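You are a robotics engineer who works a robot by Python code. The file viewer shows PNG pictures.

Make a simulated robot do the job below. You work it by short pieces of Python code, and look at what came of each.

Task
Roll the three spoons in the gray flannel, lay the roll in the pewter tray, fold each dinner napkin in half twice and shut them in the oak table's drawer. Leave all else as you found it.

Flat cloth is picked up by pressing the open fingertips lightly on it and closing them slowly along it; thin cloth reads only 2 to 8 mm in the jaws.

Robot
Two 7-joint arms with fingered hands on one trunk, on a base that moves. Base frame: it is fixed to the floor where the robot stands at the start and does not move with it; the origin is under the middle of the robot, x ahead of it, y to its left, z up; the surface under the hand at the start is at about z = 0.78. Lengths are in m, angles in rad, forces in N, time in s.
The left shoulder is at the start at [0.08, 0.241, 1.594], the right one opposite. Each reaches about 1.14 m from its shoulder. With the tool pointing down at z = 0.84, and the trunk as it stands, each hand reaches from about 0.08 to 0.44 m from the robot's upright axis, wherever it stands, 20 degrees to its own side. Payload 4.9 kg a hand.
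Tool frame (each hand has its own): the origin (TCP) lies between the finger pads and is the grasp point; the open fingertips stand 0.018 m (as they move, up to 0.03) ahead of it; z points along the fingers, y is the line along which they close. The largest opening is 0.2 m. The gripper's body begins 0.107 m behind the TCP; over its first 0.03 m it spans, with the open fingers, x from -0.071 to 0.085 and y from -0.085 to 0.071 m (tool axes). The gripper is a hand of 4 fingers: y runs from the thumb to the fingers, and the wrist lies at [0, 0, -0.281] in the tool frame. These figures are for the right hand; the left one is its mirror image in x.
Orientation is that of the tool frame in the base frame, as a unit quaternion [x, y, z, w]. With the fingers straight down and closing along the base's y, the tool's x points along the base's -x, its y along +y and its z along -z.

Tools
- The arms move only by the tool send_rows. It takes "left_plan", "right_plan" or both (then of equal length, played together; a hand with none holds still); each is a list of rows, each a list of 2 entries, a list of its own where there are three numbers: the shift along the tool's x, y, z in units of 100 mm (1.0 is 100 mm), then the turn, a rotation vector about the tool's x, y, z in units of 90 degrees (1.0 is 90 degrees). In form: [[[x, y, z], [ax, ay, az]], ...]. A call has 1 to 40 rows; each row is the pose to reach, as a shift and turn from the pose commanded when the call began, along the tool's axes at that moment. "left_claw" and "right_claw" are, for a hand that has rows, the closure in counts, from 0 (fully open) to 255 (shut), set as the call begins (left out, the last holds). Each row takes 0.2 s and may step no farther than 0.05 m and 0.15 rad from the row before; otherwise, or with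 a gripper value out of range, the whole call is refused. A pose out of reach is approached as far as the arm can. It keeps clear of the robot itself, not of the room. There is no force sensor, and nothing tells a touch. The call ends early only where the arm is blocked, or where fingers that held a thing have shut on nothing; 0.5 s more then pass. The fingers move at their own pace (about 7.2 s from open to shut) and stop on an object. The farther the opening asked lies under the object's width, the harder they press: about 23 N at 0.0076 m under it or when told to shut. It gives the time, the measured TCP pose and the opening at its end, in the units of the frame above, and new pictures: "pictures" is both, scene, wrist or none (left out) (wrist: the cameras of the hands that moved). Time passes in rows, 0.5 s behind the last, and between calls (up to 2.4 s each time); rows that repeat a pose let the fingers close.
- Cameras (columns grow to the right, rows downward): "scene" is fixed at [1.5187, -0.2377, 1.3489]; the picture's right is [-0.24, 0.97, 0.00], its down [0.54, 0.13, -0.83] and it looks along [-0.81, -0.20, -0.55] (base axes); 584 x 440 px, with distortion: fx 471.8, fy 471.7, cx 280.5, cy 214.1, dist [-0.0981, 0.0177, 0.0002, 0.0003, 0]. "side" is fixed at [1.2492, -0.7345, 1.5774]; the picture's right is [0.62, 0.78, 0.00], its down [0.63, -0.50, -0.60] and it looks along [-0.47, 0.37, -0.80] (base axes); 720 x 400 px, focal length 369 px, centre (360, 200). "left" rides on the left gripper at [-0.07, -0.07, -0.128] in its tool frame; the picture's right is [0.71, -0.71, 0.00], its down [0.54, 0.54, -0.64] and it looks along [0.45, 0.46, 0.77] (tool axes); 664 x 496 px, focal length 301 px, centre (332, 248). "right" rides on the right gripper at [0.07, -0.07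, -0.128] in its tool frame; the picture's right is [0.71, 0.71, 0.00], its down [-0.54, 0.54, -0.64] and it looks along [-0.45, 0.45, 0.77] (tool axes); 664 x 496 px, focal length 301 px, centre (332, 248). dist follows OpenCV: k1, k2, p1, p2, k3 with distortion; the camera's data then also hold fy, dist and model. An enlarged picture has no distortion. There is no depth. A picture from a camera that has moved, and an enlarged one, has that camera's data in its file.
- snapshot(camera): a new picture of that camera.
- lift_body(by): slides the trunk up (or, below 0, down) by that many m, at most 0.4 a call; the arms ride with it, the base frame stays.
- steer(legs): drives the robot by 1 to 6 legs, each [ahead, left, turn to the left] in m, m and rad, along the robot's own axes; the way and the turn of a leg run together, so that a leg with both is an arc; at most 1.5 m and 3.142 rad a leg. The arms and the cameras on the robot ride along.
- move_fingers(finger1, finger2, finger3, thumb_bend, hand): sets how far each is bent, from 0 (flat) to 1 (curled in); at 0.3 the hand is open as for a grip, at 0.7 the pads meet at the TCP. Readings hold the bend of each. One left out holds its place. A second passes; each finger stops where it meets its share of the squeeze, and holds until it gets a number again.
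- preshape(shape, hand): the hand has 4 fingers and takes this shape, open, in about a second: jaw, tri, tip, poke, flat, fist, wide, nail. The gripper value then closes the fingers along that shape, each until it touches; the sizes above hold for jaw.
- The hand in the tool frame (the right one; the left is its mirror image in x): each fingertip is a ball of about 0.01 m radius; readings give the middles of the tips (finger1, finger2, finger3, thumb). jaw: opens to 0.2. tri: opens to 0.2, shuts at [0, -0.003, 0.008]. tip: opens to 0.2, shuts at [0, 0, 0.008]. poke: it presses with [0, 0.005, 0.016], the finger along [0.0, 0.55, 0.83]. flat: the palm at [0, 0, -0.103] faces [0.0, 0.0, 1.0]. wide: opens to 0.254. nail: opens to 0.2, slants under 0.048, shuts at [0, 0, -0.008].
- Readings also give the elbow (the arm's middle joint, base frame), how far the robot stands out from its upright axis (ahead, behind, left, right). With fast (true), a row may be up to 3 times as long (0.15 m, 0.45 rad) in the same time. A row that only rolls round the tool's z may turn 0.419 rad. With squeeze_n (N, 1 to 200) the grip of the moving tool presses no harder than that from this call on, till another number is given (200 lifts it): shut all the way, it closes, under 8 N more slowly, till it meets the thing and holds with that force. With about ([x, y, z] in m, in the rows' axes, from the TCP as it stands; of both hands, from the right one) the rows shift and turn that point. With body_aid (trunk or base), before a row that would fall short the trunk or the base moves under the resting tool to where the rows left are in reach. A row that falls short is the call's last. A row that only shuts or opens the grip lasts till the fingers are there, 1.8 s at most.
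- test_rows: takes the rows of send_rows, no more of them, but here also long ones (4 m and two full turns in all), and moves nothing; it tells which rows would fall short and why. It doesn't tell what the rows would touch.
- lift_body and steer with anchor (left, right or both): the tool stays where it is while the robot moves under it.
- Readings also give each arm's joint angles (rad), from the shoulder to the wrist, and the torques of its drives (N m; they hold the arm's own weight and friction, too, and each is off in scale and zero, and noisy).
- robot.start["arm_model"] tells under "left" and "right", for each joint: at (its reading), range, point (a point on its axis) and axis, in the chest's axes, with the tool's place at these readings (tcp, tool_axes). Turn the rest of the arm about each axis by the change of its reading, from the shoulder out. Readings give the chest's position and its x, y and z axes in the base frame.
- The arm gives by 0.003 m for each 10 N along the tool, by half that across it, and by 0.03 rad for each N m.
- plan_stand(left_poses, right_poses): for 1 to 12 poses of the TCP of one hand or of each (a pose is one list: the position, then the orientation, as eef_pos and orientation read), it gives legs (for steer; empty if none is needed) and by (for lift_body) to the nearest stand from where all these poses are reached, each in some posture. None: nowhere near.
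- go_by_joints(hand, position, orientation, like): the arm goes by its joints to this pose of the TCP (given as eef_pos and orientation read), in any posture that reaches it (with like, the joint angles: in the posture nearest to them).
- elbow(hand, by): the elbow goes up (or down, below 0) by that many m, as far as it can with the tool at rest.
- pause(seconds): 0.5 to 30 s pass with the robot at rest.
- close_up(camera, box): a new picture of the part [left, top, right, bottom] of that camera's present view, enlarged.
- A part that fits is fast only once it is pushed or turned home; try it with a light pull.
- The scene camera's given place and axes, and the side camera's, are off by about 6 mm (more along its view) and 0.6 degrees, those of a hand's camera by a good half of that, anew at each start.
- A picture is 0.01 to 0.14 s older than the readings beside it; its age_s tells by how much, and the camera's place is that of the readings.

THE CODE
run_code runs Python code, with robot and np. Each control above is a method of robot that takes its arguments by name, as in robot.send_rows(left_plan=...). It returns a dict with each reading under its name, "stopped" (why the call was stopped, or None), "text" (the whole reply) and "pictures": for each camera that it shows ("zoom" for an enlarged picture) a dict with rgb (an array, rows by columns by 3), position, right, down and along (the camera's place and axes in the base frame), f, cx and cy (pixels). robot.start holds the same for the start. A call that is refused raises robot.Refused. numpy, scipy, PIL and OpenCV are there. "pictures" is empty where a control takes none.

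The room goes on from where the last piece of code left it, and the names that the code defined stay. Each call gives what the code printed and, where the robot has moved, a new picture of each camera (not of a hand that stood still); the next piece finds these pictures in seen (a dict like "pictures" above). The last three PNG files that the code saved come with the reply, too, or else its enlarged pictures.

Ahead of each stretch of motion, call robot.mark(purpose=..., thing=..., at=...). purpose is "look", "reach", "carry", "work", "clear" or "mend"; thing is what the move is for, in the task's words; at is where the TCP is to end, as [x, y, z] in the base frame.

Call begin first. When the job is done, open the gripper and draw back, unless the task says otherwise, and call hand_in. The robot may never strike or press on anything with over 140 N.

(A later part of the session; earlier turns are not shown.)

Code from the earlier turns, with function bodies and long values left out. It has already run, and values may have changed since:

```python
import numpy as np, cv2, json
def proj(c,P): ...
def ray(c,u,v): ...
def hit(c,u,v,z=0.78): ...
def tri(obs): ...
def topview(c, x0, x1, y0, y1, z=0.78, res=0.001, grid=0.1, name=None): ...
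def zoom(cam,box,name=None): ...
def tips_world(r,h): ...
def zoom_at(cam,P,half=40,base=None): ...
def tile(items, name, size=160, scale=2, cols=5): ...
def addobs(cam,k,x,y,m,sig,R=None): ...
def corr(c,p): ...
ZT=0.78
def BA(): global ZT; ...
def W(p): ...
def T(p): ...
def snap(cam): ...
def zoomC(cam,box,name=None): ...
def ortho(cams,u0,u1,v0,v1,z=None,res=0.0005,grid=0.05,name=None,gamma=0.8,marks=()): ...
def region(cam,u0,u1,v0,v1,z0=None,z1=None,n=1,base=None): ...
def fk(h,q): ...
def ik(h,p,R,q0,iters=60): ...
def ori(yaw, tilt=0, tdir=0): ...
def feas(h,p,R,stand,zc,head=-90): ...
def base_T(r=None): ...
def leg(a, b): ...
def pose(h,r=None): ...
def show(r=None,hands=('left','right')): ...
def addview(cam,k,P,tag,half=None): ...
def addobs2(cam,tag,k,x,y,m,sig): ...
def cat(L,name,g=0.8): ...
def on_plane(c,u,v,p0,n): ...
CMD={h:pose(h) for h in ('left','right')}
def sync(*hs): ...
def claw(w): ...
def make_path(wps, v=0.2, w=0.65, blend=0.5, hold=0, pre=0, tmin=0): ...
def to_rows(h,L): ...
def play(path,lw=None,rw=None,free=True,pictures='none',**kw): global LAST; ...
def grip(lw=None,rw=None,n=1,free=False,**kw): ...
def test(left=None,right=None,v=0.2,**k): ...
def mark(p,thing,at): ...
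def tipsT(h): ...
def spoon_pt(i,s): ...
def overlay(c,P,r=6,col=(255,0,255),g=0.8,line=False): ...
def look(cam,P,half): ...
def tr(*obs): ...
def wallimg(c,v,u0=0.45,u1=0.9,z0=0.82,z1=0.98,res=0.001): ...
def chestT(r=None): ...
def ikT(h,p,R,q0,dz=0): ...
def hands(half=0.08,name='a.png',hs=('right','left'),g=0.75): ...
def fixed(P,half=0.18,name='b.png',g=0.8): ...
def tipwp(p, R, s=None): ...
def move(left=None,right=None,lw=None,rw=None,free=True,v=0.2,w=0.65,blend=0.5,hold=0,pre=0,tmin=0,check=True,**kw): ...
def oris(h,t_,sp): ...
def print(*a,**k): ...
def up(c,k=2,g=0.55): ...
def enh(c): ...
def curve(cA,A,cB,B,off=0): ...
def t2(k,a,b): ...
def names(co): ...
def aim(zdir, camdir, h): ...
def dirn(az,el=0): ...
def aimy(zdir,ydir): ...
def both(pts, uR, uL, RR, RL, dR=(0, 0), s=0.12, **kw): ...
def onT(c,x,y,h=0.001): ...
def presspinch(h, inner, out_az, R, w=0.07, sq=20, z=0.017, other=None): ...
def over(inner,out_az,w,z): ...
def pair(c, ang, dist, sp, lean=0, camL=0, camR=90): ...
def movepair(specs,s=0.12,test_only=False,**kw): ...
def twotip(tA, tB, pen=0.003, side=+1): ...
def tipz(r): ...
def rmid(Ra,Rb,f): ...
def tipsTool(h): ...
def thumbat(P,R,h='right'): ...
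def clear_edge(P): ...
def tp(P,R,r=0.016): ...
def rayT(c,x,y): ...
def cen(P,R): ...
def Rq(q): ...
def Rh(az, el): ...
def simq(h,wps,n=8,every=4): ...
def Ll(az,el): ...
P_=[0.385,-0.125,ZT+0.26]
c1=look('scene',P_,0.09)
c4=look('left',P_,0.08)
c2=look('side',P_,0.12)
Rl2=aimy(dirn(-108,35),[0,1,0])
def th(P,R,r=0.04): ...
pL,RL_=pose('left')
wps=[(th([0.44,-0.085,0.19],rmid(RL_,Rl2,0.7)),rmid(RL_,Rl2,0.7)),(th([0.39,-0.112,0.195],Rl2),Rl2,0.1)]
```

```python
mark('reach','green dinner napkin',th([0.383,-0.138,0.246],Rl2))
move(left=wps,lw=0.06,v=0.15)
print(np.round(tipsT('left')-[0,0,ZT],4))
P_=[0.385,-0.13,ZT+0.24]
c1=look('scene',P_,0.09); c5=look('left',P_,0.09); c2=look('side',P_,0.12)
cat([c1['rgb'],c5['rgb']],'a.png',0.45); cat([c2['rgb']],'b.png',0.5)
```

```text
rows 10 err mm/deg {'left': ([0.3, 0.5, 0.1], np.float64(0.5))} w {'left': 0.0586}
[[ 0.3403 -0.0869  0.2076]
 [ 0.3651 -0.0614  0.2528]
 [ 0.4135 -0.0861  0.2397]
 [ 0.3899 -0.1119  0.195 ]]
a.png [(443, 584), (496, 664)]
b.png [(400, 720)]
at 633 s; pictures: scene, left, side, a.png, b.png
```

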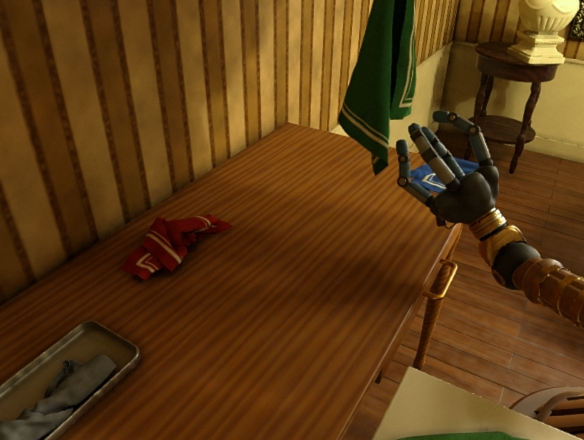

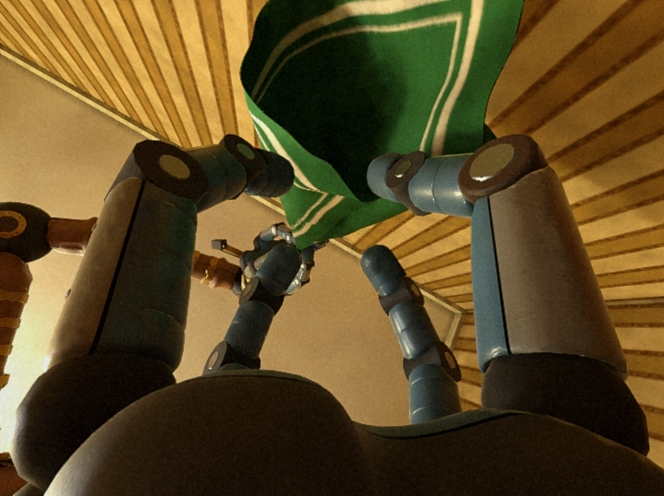

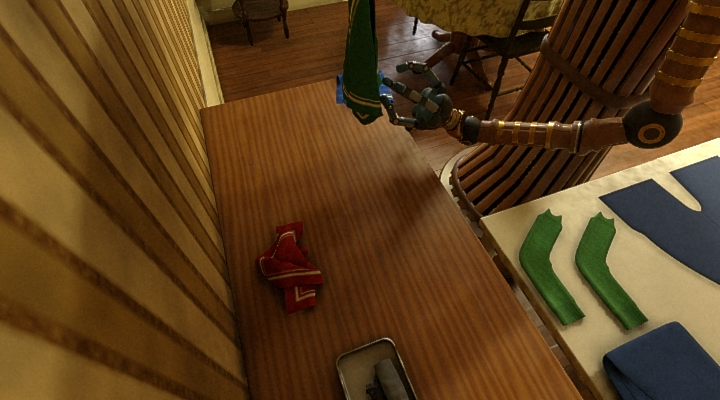

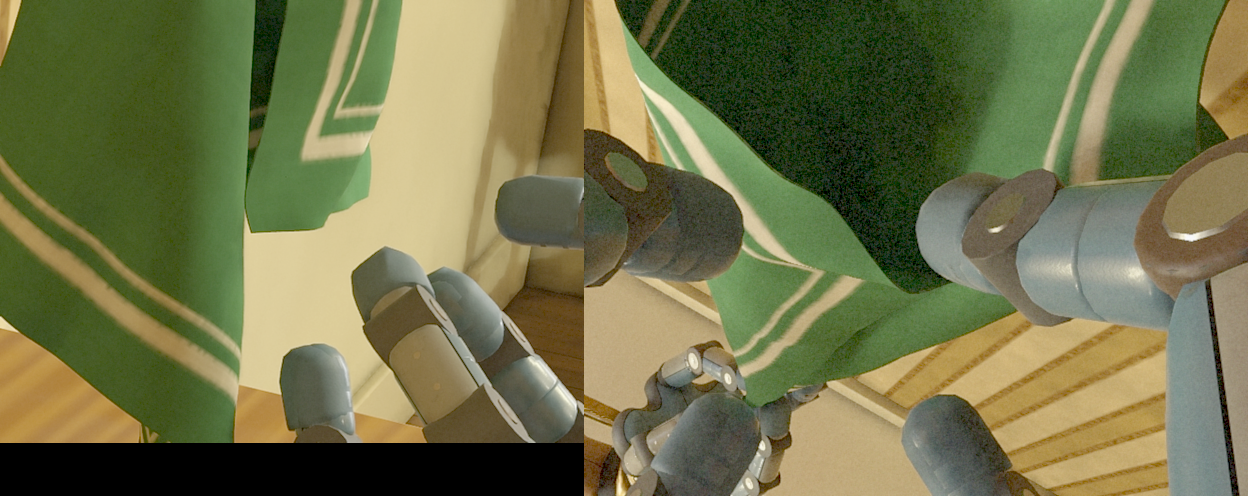

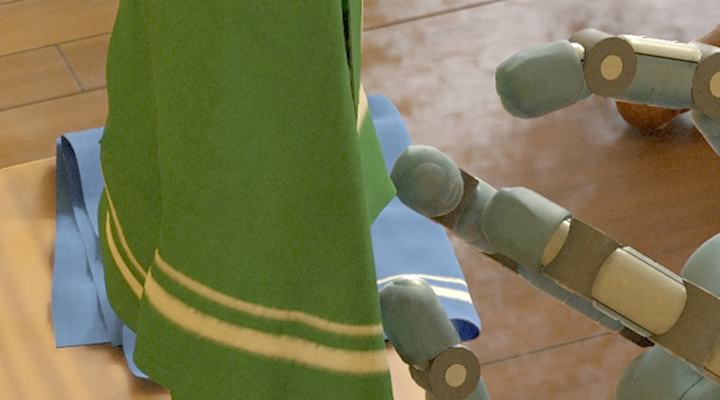

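```python
V_=tr((c1,301,161),(c5,864-584,280))
A_=tr((c1,250,233),(c5,920-584,291))
print('bottom hem'); s=curve(c1,[(270,232),(295,231),(323,228),(345,209),(368,198)],c5,[(920,291),(890,283),(860,240),(830,205),(785,178),(720,125),(660,70),(620,15)],584)
print('l2 stripe'); s=curve(c1,[(120,310),(170,345),(210,372),(236,392)],c5,[(1085,185),(1090,130),(1115,70),(1145,0)],584)
```

```text
[ 0.3787 -0.1279  0.2612] err 2.7
[ 0.396  -0.1307  0.2451] err 8.1
bottom hem
(270, 232) [ 0.3945 -0.1274  0.2443] 5.2
(295, 231) [ 0.3926 -0.1232  0.2433] 1.7
(323, 228) [ 0.3844 -0.1185  0.2417] 0.1
(345, 209) [ 0.3427 -0.1248  0.2329] 0.0
(368, 198) [ 0.3039 -0.1289  0.2231] 0.0
l2 stripe
(120, 310) [ 0.4065 -0.1746  0.209 ] 0.0
(170, 345) [ 0.4047 -0.1568  0.2003] 0.1
(210, 372) [ 0.406  -0.1419  0.1948] 0.1
(236, 392) [ 0.4059 -0.1326  0.1898] 0.3
at 633 s; pictures: none, as the robot has not moved
```

```python
wps=[(th([0.372,-0.131,0.212],Rl2),Rl2,0.05),(th([0.373,-0.137,0.226],Rl2),Rl2,0.04),(th([0.378,-0.137,0.250],Rl2),Rl2,0.04)]
move(left=wps,free=False,blend=0.3)
print(np.round(tipsT('left')-[0,0,ZT],4))
P_=[0.38,-0.13,ZT+0.255]
c1=look('scene',P_,0.07); c5=look('left',P_,0.07)
cat([c1['rgb'],c5['rgb']],'a.png',0.45)
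```

```text
rows 10 err mm/deg {'left': ([-0.1, -0.2, -0.8], np.float64(0.3))} w {'left': 0.0586}
[[ 0.3279 -0.1127  0.2615]
 [ 0.3524 -0.0873  0.307 ]
 [ 0.4011 -0.1117  0.2939]
 [ 0.3778 -0.1373  0.2489]]
a.png [(443, 584), (496, 664)]
at 635 s; pictures: scene, left, side, a.png
```

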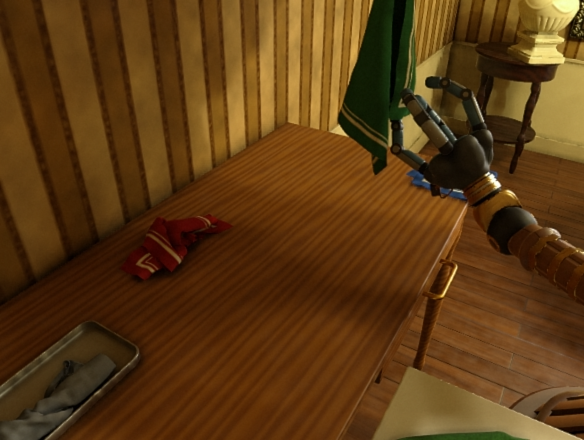

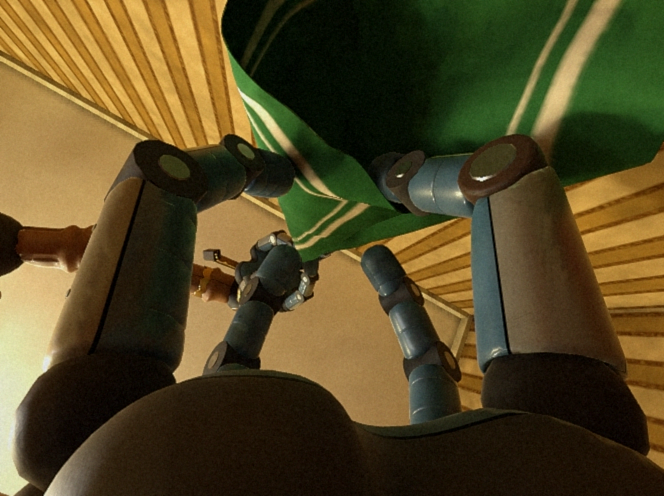

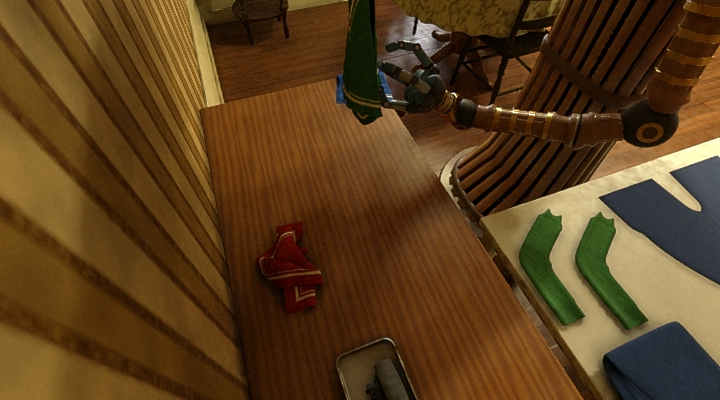

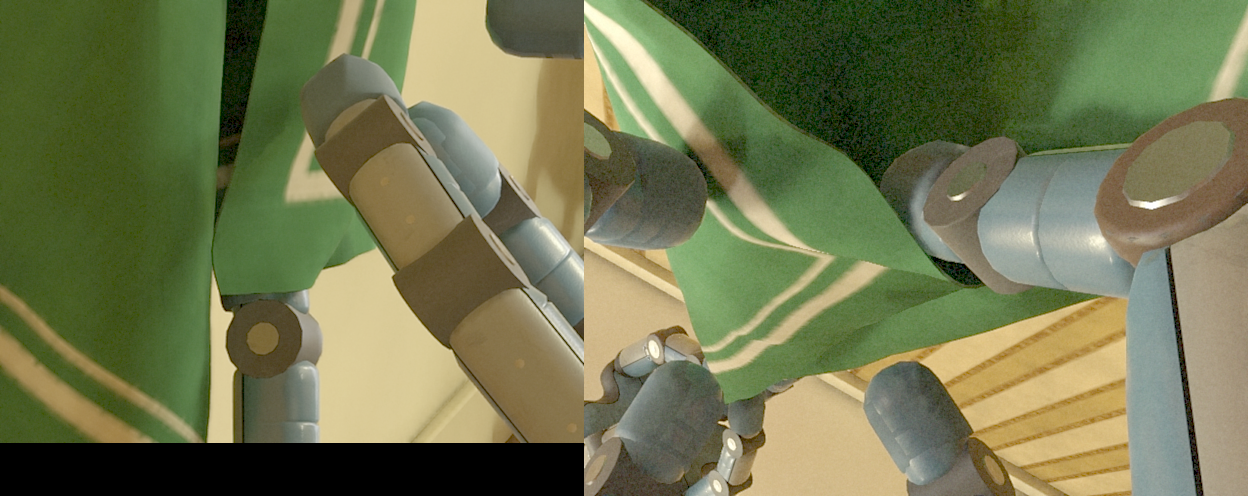

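```python
pL,RL_=pose('left'); pc=CMD['left'][0].copy()
LAST=robot.move_fingers(hand='left',thumb_bend=0.71,finger2=0.725,finger1=0.58,finger3=0.58); sync()
move(left=[(pL+np.array([0.010,-0.006,-0.013]),Rl2)],tmin=1.0,hold=3,free=False)
print(np.round(tipsTool('left'),4)); print(np.round(tipsT('left')-[0,0,ZT],4))
P_=[0.38,-0.125,ZT+0.257]
c1=look('scene',P_,0.07); c5=look('left',P_,0.06)
cat([c1['rgb'],c5['rgb']],'a.png',0.45)
```

```text
rows 8 err mm/deg {'left': ([0.3, -0.2, 0.9], np.float64(0.3))} w {'left': 0.0282}
[[-0.0417  0.0002  0.0088]
 [ 0.0004  0.0098  0.0071]
 [ 0.0418  0.0001  0.0078]
 [ 0.0001 -0.0085  0.0073]]
[[ 0.3371 -0.1188  0.2496]
 [ 0.3731 -0.1114  0.2722]
 [ 0.4139 -0.118   0.2823]
 [ 0.3785 -0.1231  0.2592]]
a.png [(443, 584), (496, 664)]
at 639 s; pictures: scene, left, side, a.png
```

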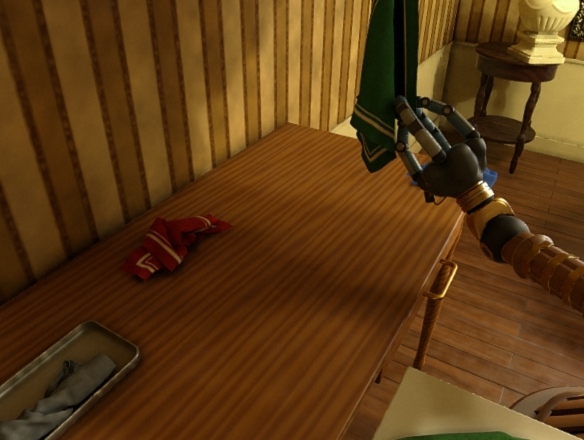

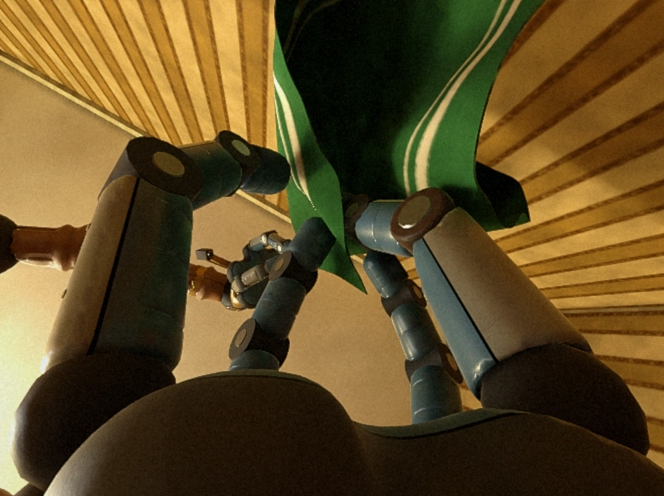

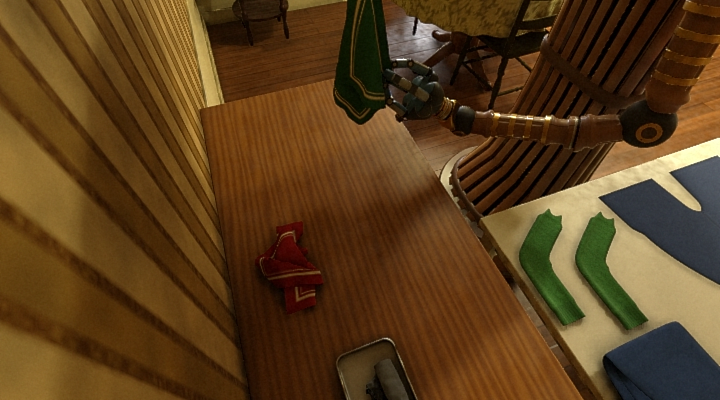

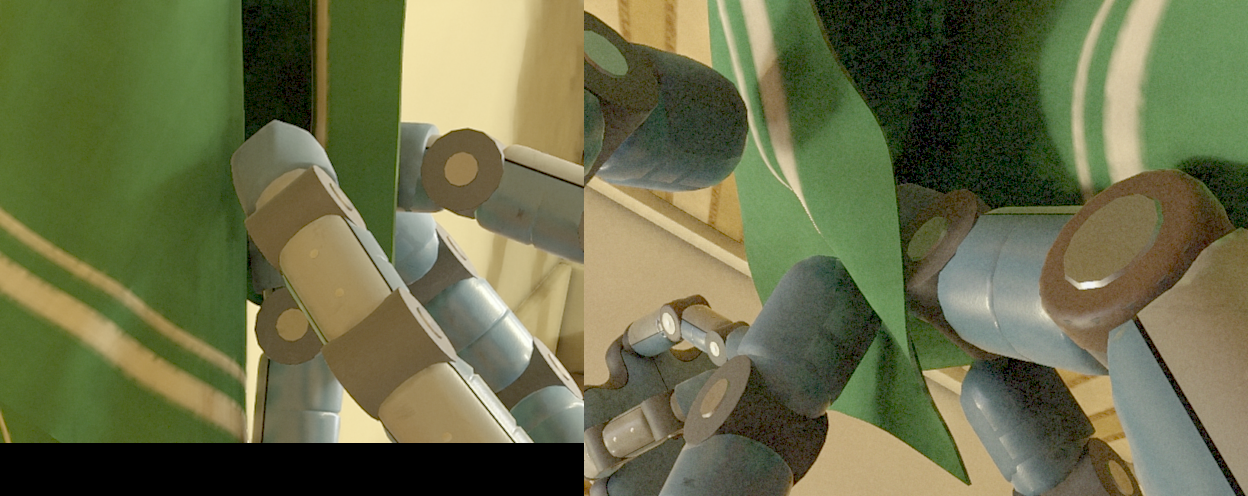

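```python
def Lv(az,el): return aimy(dirn(az,el),dirn(az-90,0))
def Rv(az,el): return aimy(dirn(az,el),dirn(az-90,0))
RLg=Lv(-175,-50); RRg=Rv(-5,-52)
print(np.round(RLg,2),np.round(RRg,2))
pR,RR_=pose('right'); pL,RL_=pose('left')
def pinchT(h):
    t=tipsT(h); return (t[1]+t[3])/2-[0,0,ZT]
print(pinchT('right'),pinchT('left'),np.linalg.norm(pinchT('right')-pinchT('left')))
Rpts=[[0.36,-0.155,0.535],[0.355,-0.13,0.50],[0.355,-0.09,0.44],[0.36,-0.05,0.38]]
dirs=[dirn(25,-65),dirn(10,-42),dirn(3,-18),dirn(0,0)]
LR=[rmid(RL_,Lv(-122,5),0.7),Lv(-122,-12),Lv(-135,-38),RLg]
rw_=[];lw_=[]
for i,(P,d,Rl) in enumerate(zip(Rpts,dirs,LR)):
    Rr=rmid(RR_,RRg,(i+1)/4)
    rw_.append((cen(P,Rr),Rr)); lw_.append((cen(np.array(P)+d*0.278,Rl),Rl))
r=test(left=lw_,right=rw_)
simq('left',lw_); print(); simq('right',rw_,every=8)
```

```text
[[-0.76 -0.09 -0.64]
 [-0.07  1.   -0.06]
 [ 0.64  0.   -0.77]] [[ 0.79 -0.09  0.61]
 [-0.07 -1.   -0.05]
 [ 0.62 -0.   -0.79]]
[ 0.36649845 -0.16200111  0.54621387] [ 0.37579458 -0.11724068  0.26572136] 0.28419353454033897
TEST 24 every row is in reach
left fingertips at the last pose, as now bent (base frame): [[0.974, -0.236, 1.132], [0.946, -0.219, 1.16], [0.912, -0.221, 1.186], [0.941, -0.237, 1.16]]
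right fingertips at the last pose, as now bent (base frame): [[0.702, -0.151, 1.178], [0.675, -0.151, 1.159], [0.655, -0.13, 1.139], [0.682, -0.133, 1.159]]
[ 1.61  0.5  -2.35  1.76  0.74  0.68 -1.35] 0.0001 [0.8  0.42 1.03]
[ 1.76  0.64 -2.37  1.96  0.73  0.37 -1.6 ] 0.0001 [0.85 0.46 1.06]
[ 1.75  0.82 -2.29  2.16  1.76  0.14 -2.6 ] 0.0003 [0.92 0.47 1.12]
[ 1.45  1.32 -2.28  2.31  2.32  0.49 -2.88] 0.0001 [1.03 0.36 1.3 ]
[ 1.36  1.67 -2.23  2.35  2.58  0.37 -2.83] 0.0 [1.04 0.32 1.46]
[ 1.3   1.95 -2.19  2.33  2.72  0.13 -2.75] 0.0 [1.01 0.3  1.58]
[ 1.32  1.95 -2.08  2.18  2.64 -0.32 -2.85] 0.0 [1.01 0.3  1.59]
[ 1.27  1.93 -1.99  2.02  2.56 -0.72 -2.97] 0.0001 [1.   0.28 1.58]

[ 0.57  1.54 -1.21  1.81  1.6  -1.59 -0.39] 0.0003 [-0.08  0.04  1.44]
[ 0.63  1.45 -1.22  1.85  1.66 -1.55  0.14] 0.0004 [-0.1   0.06  1.4 ]
[ 0.75  1.29 -1.29  1.99  1.61 -1.43  0.7 ] 0.0 [-0.14  0.1   1.33]
[ 0.89  1.11 -1.4   2.15  1.45 -1.31  1.27] 0.0 [-0.16  0.15  1.25]
at 640 s; pictures: scene, side
```

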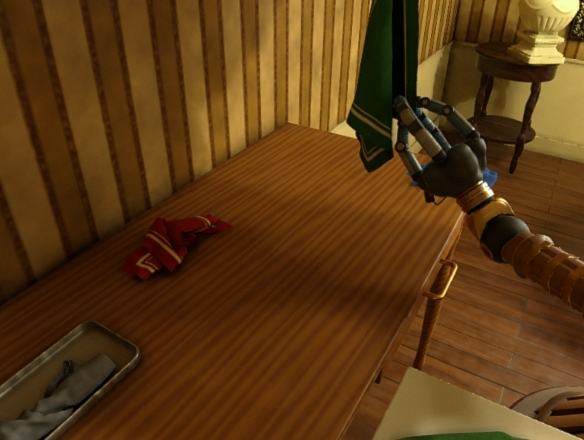

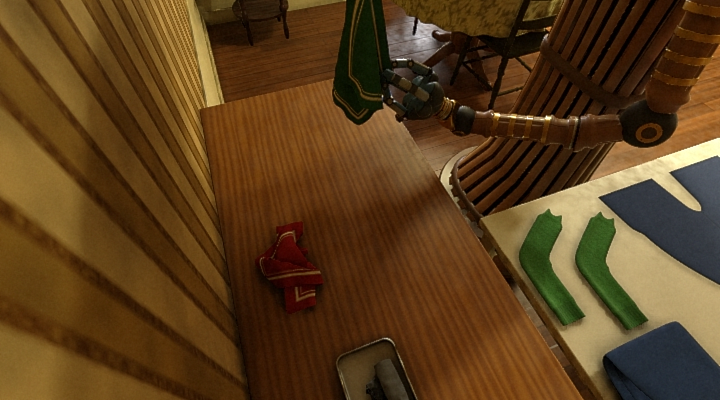

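```python
def simlist(h,wps,n=8):
    q=np.array(LAST[h+'_joint angles']); p0,R0_=pose(h); Q=[];E=[]
    for w_ in wps:
        p1,R1_=w_[0],w_[1]
        for f in np.linspace(0,1,n+1)[1:]:
            q,e,el=ikT(h,p0+(p1-p0)*f,rmid(R0_,R1_,f),q); Q.append(q);E.append(e)
        p0,R0_=p1,R1_
    return np.array(Q),max(E)
for a1,a2,a3 in [(-126,-128,-138),(-130,-132,-140),(-134,-136,-145),(-140,-142,-150)]:
    LR=[rmid(RL_,Lv(a1,5),0.75),Lv(a2,-12),Lv(a3,-38),RLg]
    lw_=[(cen(np.array(P)+d*0.278,Rl),Rl) for P,d,Rl in zip(Rpts,dirs,LR)]
    Q,e=simlist('left',lw_); print(a1,a2,a3,round(e,4)); print(np.round(Q[3::4],2))
```

```text
-126 -128 -138 0.0004
[[ 1.59  0.52 -2.33  1.76  0.71  0.67 -1.33]
 [ 1.71  0.68 -2.33  1.96  0.68  0.36 -1.54]
 [ 1.76  0.82 -2.24  2.13  0.71  0.04 -1.56]
 [ 1.74  0.98 -2.11  2.26  0.74 -0.24 -1.52]
 [ 1.6   1.27 -1.99  2.31  0.95 -0.35 -1.45]
 [ 1.47  1.66 -1.97  2.3   1.34 -0.31 -1.54]
 [ 1.45  1.62 -1.83  2.16  1.99 -0.64 -2.34]
 [ 1.36  1.62 -1.74  2.02  2.14 -0.98 -2.64]]
-130 -132 -140 0.0004
[[ 1.56  0.54 -2.31  1.75  0.69  0.68 -1.29]
 [ 1.64  0.73 -2.29  1.94  0.64  0.4  -1.46]
 [ 1.67  0.91 -2.22  2.1   0.67  0.12 -1.45]
 [ 1.63  1.12 -2.12  2.22  0.72 -0.11 -1.4 ]
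 [ 1.52  1.44 -2.05  2.28  0.88 -0.18 -1.3 ]
 [ 1.33  1.9  -2.14  2.28  1.13 -0.02 -1.24]
 [ 1.16  2.13 -2.29  2.15  0.3   0.35 -0.47]
 [ 1.13  2.13 -2.22  2.02 -0.14  0.63 -0.2 ]]
-134 -136 -145 0.0003
[[ 1.53  0.55 -2.3   1.74  0.67  0.7  -1.25]
 [ 1.58  0.77 -2.27  1.91  0.6   0.44 -1.38]
 [ 1.59  0.98 -2.21  2.07  0.63  0.2  -1.35]
 [ 1.55  1.23 -2.14  2.18  0.67  0.02 -1.29]
 [ 1.43  1.59 -2.13  2.23  0.8   0.   -1.16]
 [ 1.24  2.01 -2.26  2.23  0.9   0.16 -1.  ]
 [ 1.15  2.13 -2.3   2.12  0.26  0.4  -0.46]
 [ 1.13  2.13 -2.22  2.02 -0.14  0.63 -0.2 ]]
-140 -142 -150 0.0005
[[ 1.49  0.57 -2.27  1.72  0.63  0.72 -1.19]
 [ 1.5   0.83 -2.24  1.87  0.55  0.51 -1.27]
 [ 1.5   1.08 -2.2   2.02  0.57  0.31 -1.22]
 [ 1.45  1.36 -2.17  2.12  0.59  0.18 -1.14]
 [ 1.35  1.69 -2.19  2.17  0.66  0.17 -1.  ]
 [ 1.19  2.05 -2.3   2.18  0.7   0.27 -0.83]
 [ 1.13  2.13 -2.31  2.1   0.23  0.44 -0.45]
 [ 1.13  2.13 -2.22  2.02 -0.14  0.63 -0.2 ]]
at 640 s; pictures: none, as the robot has not moved
```

```python
RLg=Lv(-150,-42); RRg=Rv(-20,-48)
Rpts=[[0.355,-0.16,0.535],[0.345,-0.14,0.495],[0.335,-0.10,0.43],[0.33,-0.05,0.37]]
def flipL(az,el): return aimy(dirn(az,el),[0,0,-1])
def flipR(az,el): return aimy(dirn(az,el),[0,0,1])
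for a1,a2,a3 in [(-126,-128,-135),(-128,-130,-138)]:
    LR=[rmid(RL_,Lv(a1,5),0.75),Lv(a2,-12),Lv(a3,-32),RLg]
    lw_=[(cen(np.array(P)+d*0.278,Rl),Rl) for P,d,Rl in zip(Rpts,dirs,LR)]
    more=[(cen([0.61,0.05,0.27],RLg),RLg),(cen([0.61,-0.21,0.125],RLg),RLg),(cen([0.61,0.02,0.02],flipL(-135,-35)),flipL(-135,-35))]
    Q,e=simlist('left',lw_+more); print(a1,a2,a3,round(e,4)); print(np.round(Q[3::4],2))
rw_=[(cen(P,rmid(RR_,RRg,(i+1)/4)),rmid(RR_,RRg,(i+1)/4)) for i,P in enumerate(Rpts)]
more=[(cen([0.33,0.05,0.27],RRg),RRg),(cen([0.33,-0.21,0.125],RRg),RRg),(cen([0.33,0.02,0.02],flipR(-45,-35)),flipR(-45,-35))]
Q,e=simlist('right',rw_+more); print(round(e,4)); print(np.round(Q[7::8],2))
```

```text
-126 -128 -135 0.0005
[[ 1.58  0.51 -2.32  1.76  0.71  0.67 -1.33]
 [ 1.7   0.66 -2.31  1.95  0.67  0.35 -1.54]
 [ 1.74  0.8  -2.23  2.12  0.7   0.03 -1.56]
 [ 1.71  0.94 -2.09  2.24  0.73 -0.26 -1.52]
 [ 1.62  1.15 -1.99  2.29  0.88 -0.38 -1.46]
 [ 1.53  1.41 -1.93  2.31  1.11 -0.41 -1.45]
 [ 1.45  1.67 -1.98  2.29  1.52 -0.28 -1.76]
 [ 1.46  1.67 -1.88  2.27  1.84 -0.48 -2.09]
 [ 1.52  1.65 -2.03  2.34  1.69 -0.39 -2.07]
 [ 1.59  1.61 -2.18  2.39  1.51 -0.33 -2.04]
 [ 1.36  1.42 -2.12  2.01  1.71 -0.39 -2.26]
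 [ 1.14  1.19 -1.96  1.56  1.89 -0.55 -2.55]
 [ 1.35  1.2  -2.24  1.83  1.35 -0.26 -2.83]
 [ 1.61  1.12 -2.5   1.91  0.46 -0.05 -2.91]]
-128 -130 -138 0.0004
[[ 1.57  0.52 -2.31  1.75  0.7   0.67 -1.31]
 [ 1.66  0.69 -2.3   1.94  0.65  0.37 -1.5 ]
 [ 1.69  0.84 -2.21  2.1   0.68  0.07 -1.5 ]
 [ 1.66  1.01 -2.1   2.22  0.72 -0.19 -1.46]
 [ 1.56  1.27 -2.03  2.27  0.87 -0.26 -1.4 ]
 [ 1.44  1.61 -2.03  2.28  1.11 -0.19 -1.38]
 [ 1.26  1.99 -2.23  2.28  1.25  0.11 -1.36]
 [ 1.19  2.13 -2.27  2.27  0.71  0.21 -0.79]
 [ 1.29  1.99 -2.3   2.34  0.65  0.09 -0.9 ]
 [ 1.39  1.84 -2.36  2.39  0.56 -0.01 -1.  ]
 [ 1.1   1.73 -2.41  2.01  0.61  0.11 -0.94]
 [ 0.81  1.62 -2.51  1.56  0.64  0.33 -0.82]
 [ 1.19  1.37 -2.39  1.83  0.19 -0.04 -1.49]
 [ 1.58  1.14 -2.52  1.91 -0.4  -0.05 -2.02]]
0.0005
[[ 0.6   1.52 -1.2   1.83  1.59 -1.56 -0.36]
 [ 0.69  1.39 -1.21  1.9   1.6  -1.48  0.22]
 [ 0.85  1.2  -1.29  2.08  1.48 -1.37  0.84]
 [ 1.03  0.97 -1.43  2.29  1.24 -1.32  1.47]
 [ 1.36  0.82 -1.85  2.45  0.98 -1.25  1.41]
 [ 0.85  0.82 -1.53  1.57  1.24 -0.98  0.92]
 [ 1.6   0.75 -2.52  1.99  0.06 -0.43  0.43]]
at 640 s; pictures: none, as the robot has not moved
```

```python
RLg=Lv(-142,-54); RRg=Rv(-20,-50)
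Rpts=[[0.345,-0.165,0.53],[0.33,-0.15,0.485],[0.32,-0.11,0.42],[0.32,-0.06,0.36]]
LR=[rmid(RL_,Lv(-126,5),0.75),Lv(-126,-14),Lv(-130,-38),RLg]
lw_=[(cen(np.array(P)+d*0.278,Rl),Rl) for P,d,Rl in zip(Rpts,dirs,LR)]
rw_=[(cen(P,rmid(RR_,RRg,(i+1)/4)),rmid(RR_,RRg,(i+1)/4)) for i,P in enumerate(Rpts)]
Q,e=simlist('left',lw_); print(np.round(Q[3::4],2))
r=test(left=lw_,right=rw_)
if 'every row' in r['text'] and abs(Q[-1,6])<2.3:
    mark('work','green dinner napkin',lw_[-1][0])
    move(left=lw_,right=rw_,v=0.13,w=0.55,blend=0.8)
    show(); print(np.linalg.norm(pinchT('right')-pinchT('left')))
    c1=look('scene',[0.46,-0.06,ZT+0.2],0.3); c2=look('side',[0.46,-0.06,ZT+0.2],0.36)
    cat([c1['rgb'],c2['rgb']],'a.png',0.55)
    cat([snap('left')['rgb'],snap('right')['rgb']],'b.png',0.55)
```

```text
[[ 1.57  0.5  -2.32  1.74  0.7   0.67 -1.33]
 [ 1.68  0.64 -2.31  1.93  0.66  0.34 -1.55]
 [ 1.76  0.73 -2.22  2.11  0.68 -0.03 -1.58]
 [ 1.73  0.81 -2.08  2.24  0.68 -0.39 -1.55]
 [ 1.63  0.95 -1.91  2.32  0.8  -0.65 -1.47]
 [ 1.52  1.13 -1.77  2.34  0.98 -0.84 -1.4 ]
 [ 1.45  1.28 -1.71  2.33  1.18 -0.91 -1.47]
 [ 1.39  1.4  -1.66  2.31  1.38 -1.   -1.56]]
TEST 24 every row is in reach
left fingertips at the last pose, as now bent (base frame): [[0.934, -0.214, 1.114], [0.899, -0.216, 1.14], [0.87, -0.237, 1.164], [0.905, -0.233, 1.14]]
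right fingertips at the last pose, as now bent (base frame): [[0.657, -0.154, 1.16], [0.631, -0.146, 1.139], [0.618, -0.122, 1.118], [0.643, -0.131, 1.139]]
rows 30 err mm/deg {'left': ([0.4, 0.1, -0.4], np.float64(0.3)), 'right': ([0.5, -0.3, -0.1], np.float64(0.6))} w {'left': 0.0282, 'right': 0.018}
t 646.9 stopped None base [ 0.366  0.522 -1.567] chest z 1.4381
left [ 0.6021 -0.057   1.1453] y [-0.61  0.79 -0.  ] z [-0.47 -0.36 -0.81] w 0.0282 fingers q [ 1.4   1.41 -1.66  2.33  1.38 -0.97 -1.56] elb [1.04 0.33 1.36]
right [ 0.3156 -0.0586  1.1452] y [-0.34 -0.94  0.01] z [ 0.6  -0.22 -0.77] w 0.018 fingers q [ 1.03  0.99 -1.44  2.26  1.24 -1.33  1.46] elb [-0.18  0.21  1.2 ]
0.27889519581970107
a.png [(443, 584), (400, 720)]
b.png [(496, 664), (496, 664)]
at 647 s; pictures: scene, right, left, side, a.png, b.png
```

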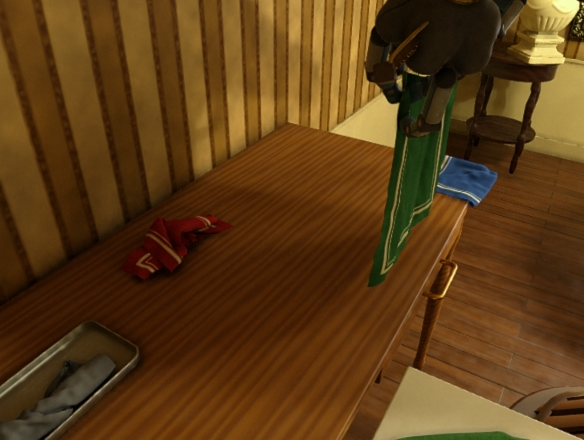

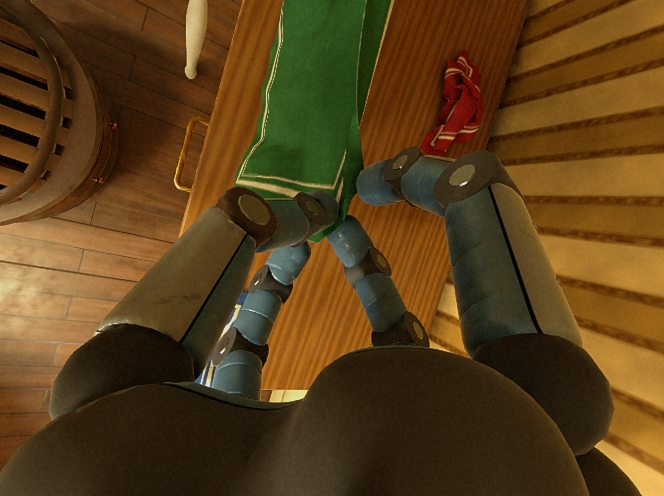

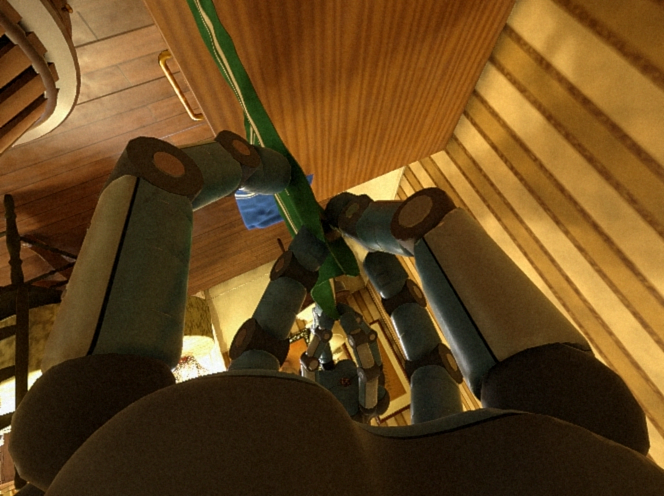

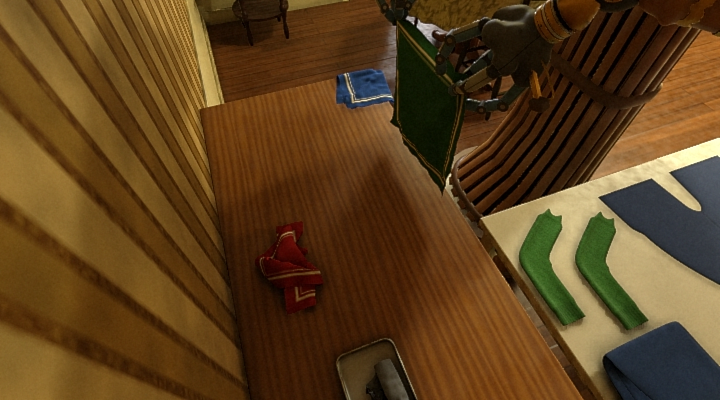

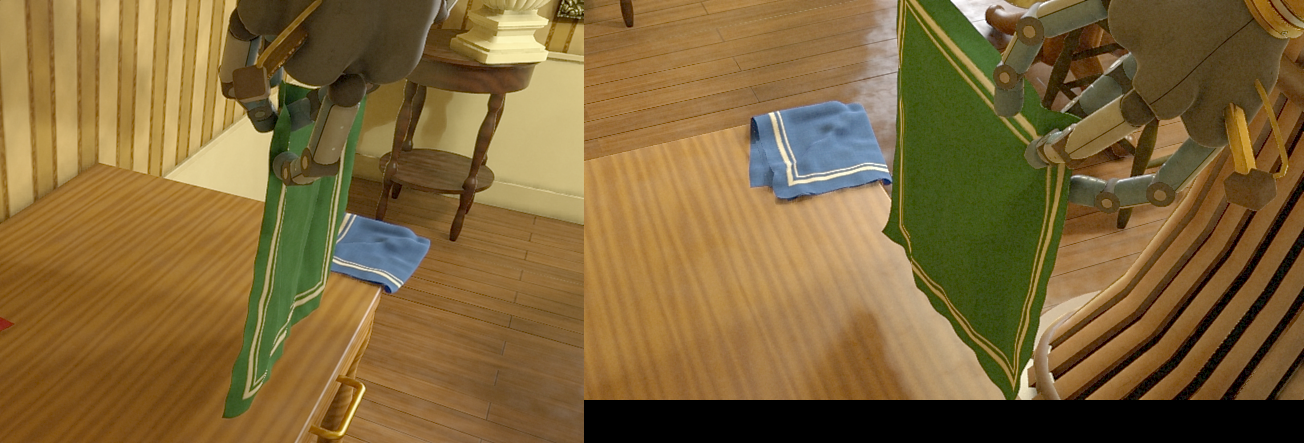

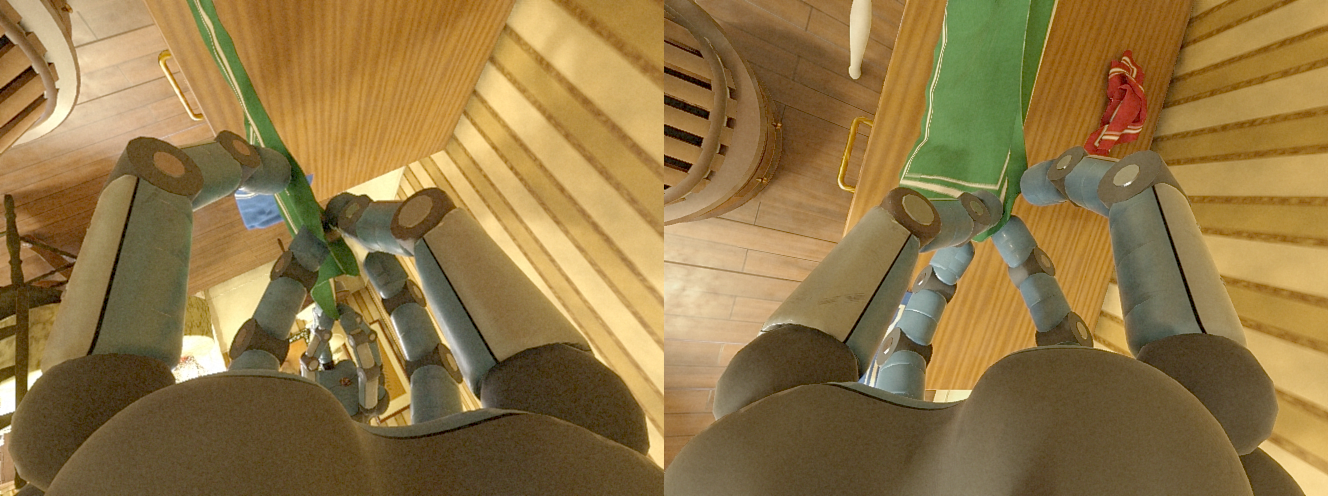

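```python
c1=look('scene',[0.46,-0.06,ZT+0.1],0.22); c2=look('side',[0.46,-0.06,ZT+0.1],0.3)
cat([c1['rgb'],c2['rgb']],'a.png',0.55)
d1=look('side',[0.58,-0.06,ZT+0.35],0.08); d2=look('side',[0.34,-0.06,ZT+0.33],0.1)
cat([d1['rgb'],d2['rgb']],'b.png',0.5)
```

```text
a.png [(443, 584), (400, 720)]
b.png [(400, 720), (400, 720)]
at 647 s; pictures: a.png, b.png
```

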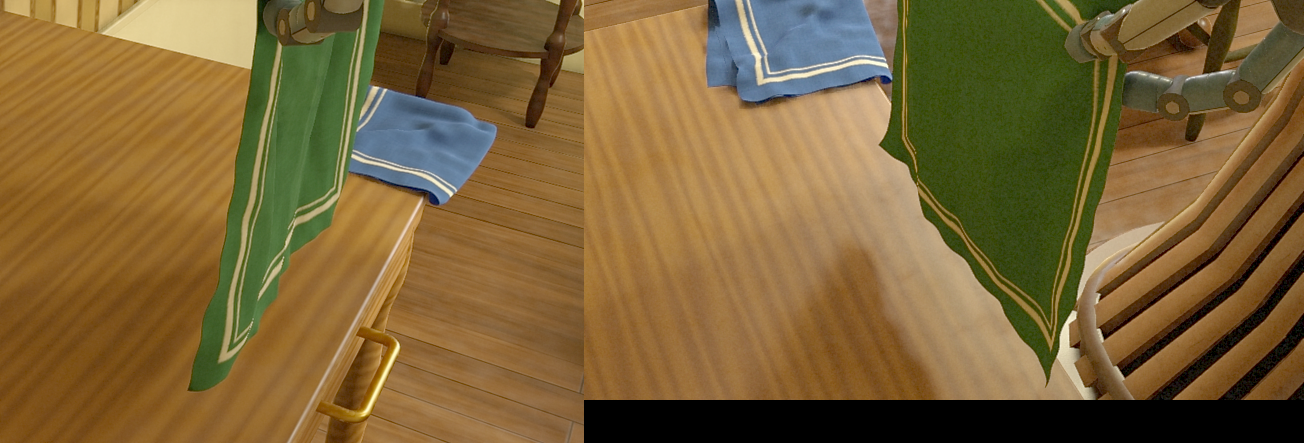

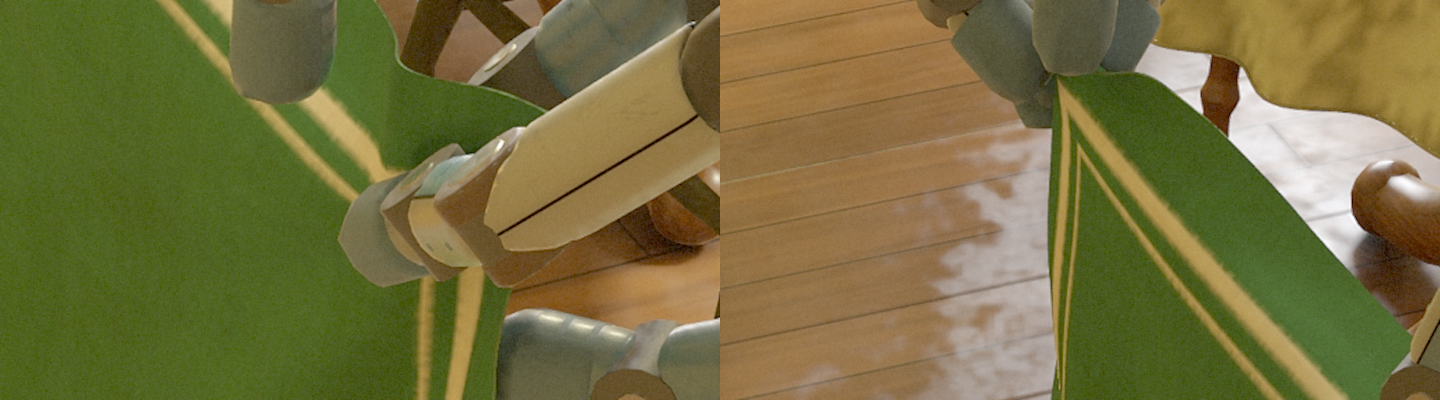

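```python
tr((c1,189,390),(c2,1046-584,388))
tr((c1,219,363),(c2,1051-584,351))
tr((c1,330,224),(c2,880-584,145))
tr((c1,338,197),(c2,902-584,138))
print(pinchT('right'),pinchT('left'))
```

```text
[ 0.6457 -0.0563  0.0689] err 0.4
[ 0.6253 -0.0445  0.084 ] err 0.5
[ 0.3138 -0.0522  0.0255] err 7.2
[ 0.3471 -0.0465  0.0681] err 0.9
[ 0.31993188 -0.06052277  0.35998384] [ 0.59882645 -0.05993964  0.35989383]
at 647 s; pictures: none, as the robot has not moved
```

```python
uR,uL=0.32,0.599
pts=[(0.04,0.345),(0.048,0.268),(-0.04,0.222),(-0.155,0.158),(-0.243,0.128)]
off=[(0,-0.015),(0,-0.015),(0.003,-0.015),(0.005,-0.014),(0.005,-0.014)]
rw_=[(cen([uR,v,h],RRg),RRg) for v,h in pts]
lw_=[(cen([uL,v+o[0],h+o[1]],RLg),RLg) for (v,h),o in zip(pts,off)]
RLe=flipL(-130,-48); RRe=flipR(-50,-48)
arc=[(-0.18,0.138,0.3),(-0.10,0.105,0.6),(-0.055,0.055,0.9),(-0.04,0.023,1.0)]
rw2=[(cen([uR,v,h],rmid(RRg,RRe,f)),rmid(RRg,RRe,f)) for v,h,f in arc]
lw2=[(cen([uL,v-0.012*f,h-0.014*(1-f)],rmid(RLg,RLe,f)),rmid(RLg,RLe,f)) for v,h,f in arc]
r=test(left=lw_+lw2,right=rw_+rw2)
Q,e=simlist('left',lw_+lw2,4); print(np.round(Q[3::4],2),e)
Q,e=simlist('right',rw_+rw2,4); print(np.round(Q[3::4],2),e)
```

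```text
TEST 27 every row is in reach
left fingertips at the last pose, as now bent (base frame): [[0.927, -0.253, 0.802], [0.912, -0.213, 0.797], [0.883, -0.182, 0.802], [0.9, -0.221, 0.808]]
right fingertips at the last pose, as now bent (base frame): [[0.675, -0.108, 0.802], [0.648, -0.127, 0.809], [0.614, -0.131, 0.801], [0.643, -0.114, 0.796]]
[[ 1.59  1.38 -1.8   2.53  1.24 -0.97 -1.51]
 [ 1.63  1.29 -2.    2.48  1.06 -0.92 -1.57]
 [ 1.46  1.22 -1.96  2.23  1.1  -0.87 -1.64]
 [ 1.23  1.16 -1.91  1.87  1.21 -0.78 -1.8 ]
 [ 1.04  1.13 -1.82  1.57  1.36 -0.75 -1.98]
 [ 1.15  1.19 -1.94  1.79  1.16 -0.69 -2.15]
 [ 1.29  1.2  -2.12  1.96  0.84 -0.6  -2.32]
 [ 1.34  1.18 -2.28  1.97  0.55 -0.47 -2.53]
 [ 1.36  1.15 -2.34  1.93  0.43 -0.42 -2.61]] 0.00032247281512343996
[[ 1.2   0.91 -1.6   2.5   1.14 -1.37  1.55]
 [ 1.34  0.84 -1.83  2.44  1.   -1.27  1.42]
 [ 1.21  0.83 -1.74  2.18  1.06 -1.19  1.28]
 [ 0.98  0.83 -1.61  1.79  1.16 -1.06  1.06]
 [ 0.77  0.88 -1.48  1.46  1.29 -0.99  0.89]
 [ 0.93  0.88 -1.66  1.76  1.04 -0.99  0.84]
 [ 1.1   0.86 -1.92  1.98  0.71 -0.94  0.75]
 [ 1.2   0.85 -2.16  2.01  0.36 -0.83  0.64]
 [ 1.23  0.83 -2.26  1.98  0.22 -0.76  0.61]] 0.00046864291846743483
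at 647 s; pictures: scene, side
```

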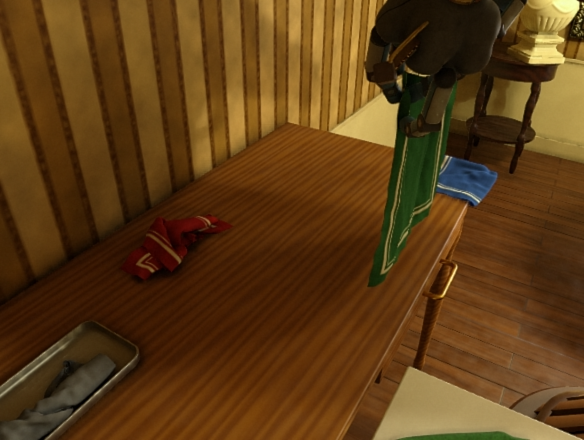

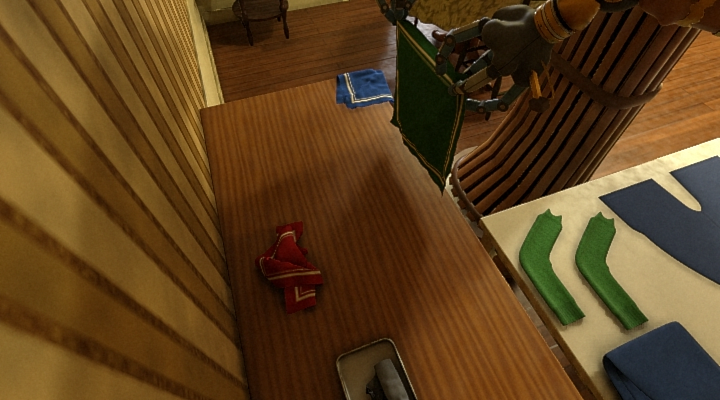

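```python
mark('work','green dinner napkin',rw_[-1][0])
move(left=lw_,right=rw_,v=0.12,blend=0.7)
show()
c1=look('scene',[0.46,-0.1,ZT+0.02],0.24); c2=look('side',[0.46,-0.1,ZT+0.02],0.3)
cat([c1['rgb'],c2['rgb']],'a.png',0.55)
cl=snap('left'); cr=snap('right'); cat([cl['rgb'],cr['rgb']],'b.png',0.55)
ortho([cr,c2,c1],0.25,0.7,-0.3,0.05,z=ZT+0.001,res=0.0006,name='c.png',gamma=0.6)
```

```text
rows 25 err mm/deg {'left': ([0.2, 0.2, -0.7], np.float64(0.1)), 'right': ([-0.2, -0.3, 0.3], np.float64(0.2))} w {'left': 0.0282, 'right': 0.018}
t 652.5 stopped None base [ 0.366  0.522 -1.567] chest z 1.4377
left [ 0.6029 -0.2349  0.899 ] y [-0.62  0.79  0.  ] z [-0.46 -0.36 -0.81] w 0.0282 fingers q [ 1.06  1.14 -1.83  1.59  1.35 -0.74 -1.96] elb [0.94 0.21 1.24]
right [ 0.3149 -0.2415  0.9136] y [-0.35 -0.94 -0.  ] z [ 0.6  -0.22 -0.77] w 0.018 fingers q [ 0.79  0.88 -1.5   1.49  1.28 -0.99  0.91] elb [-0.09  0.17  1.16]
a.png [(443, 584), (400, 720)]
b.png [(496, 664), (496, 664)]
at 653 s; pictures: scene, right, left, side, a.png, b.png, c.png
```

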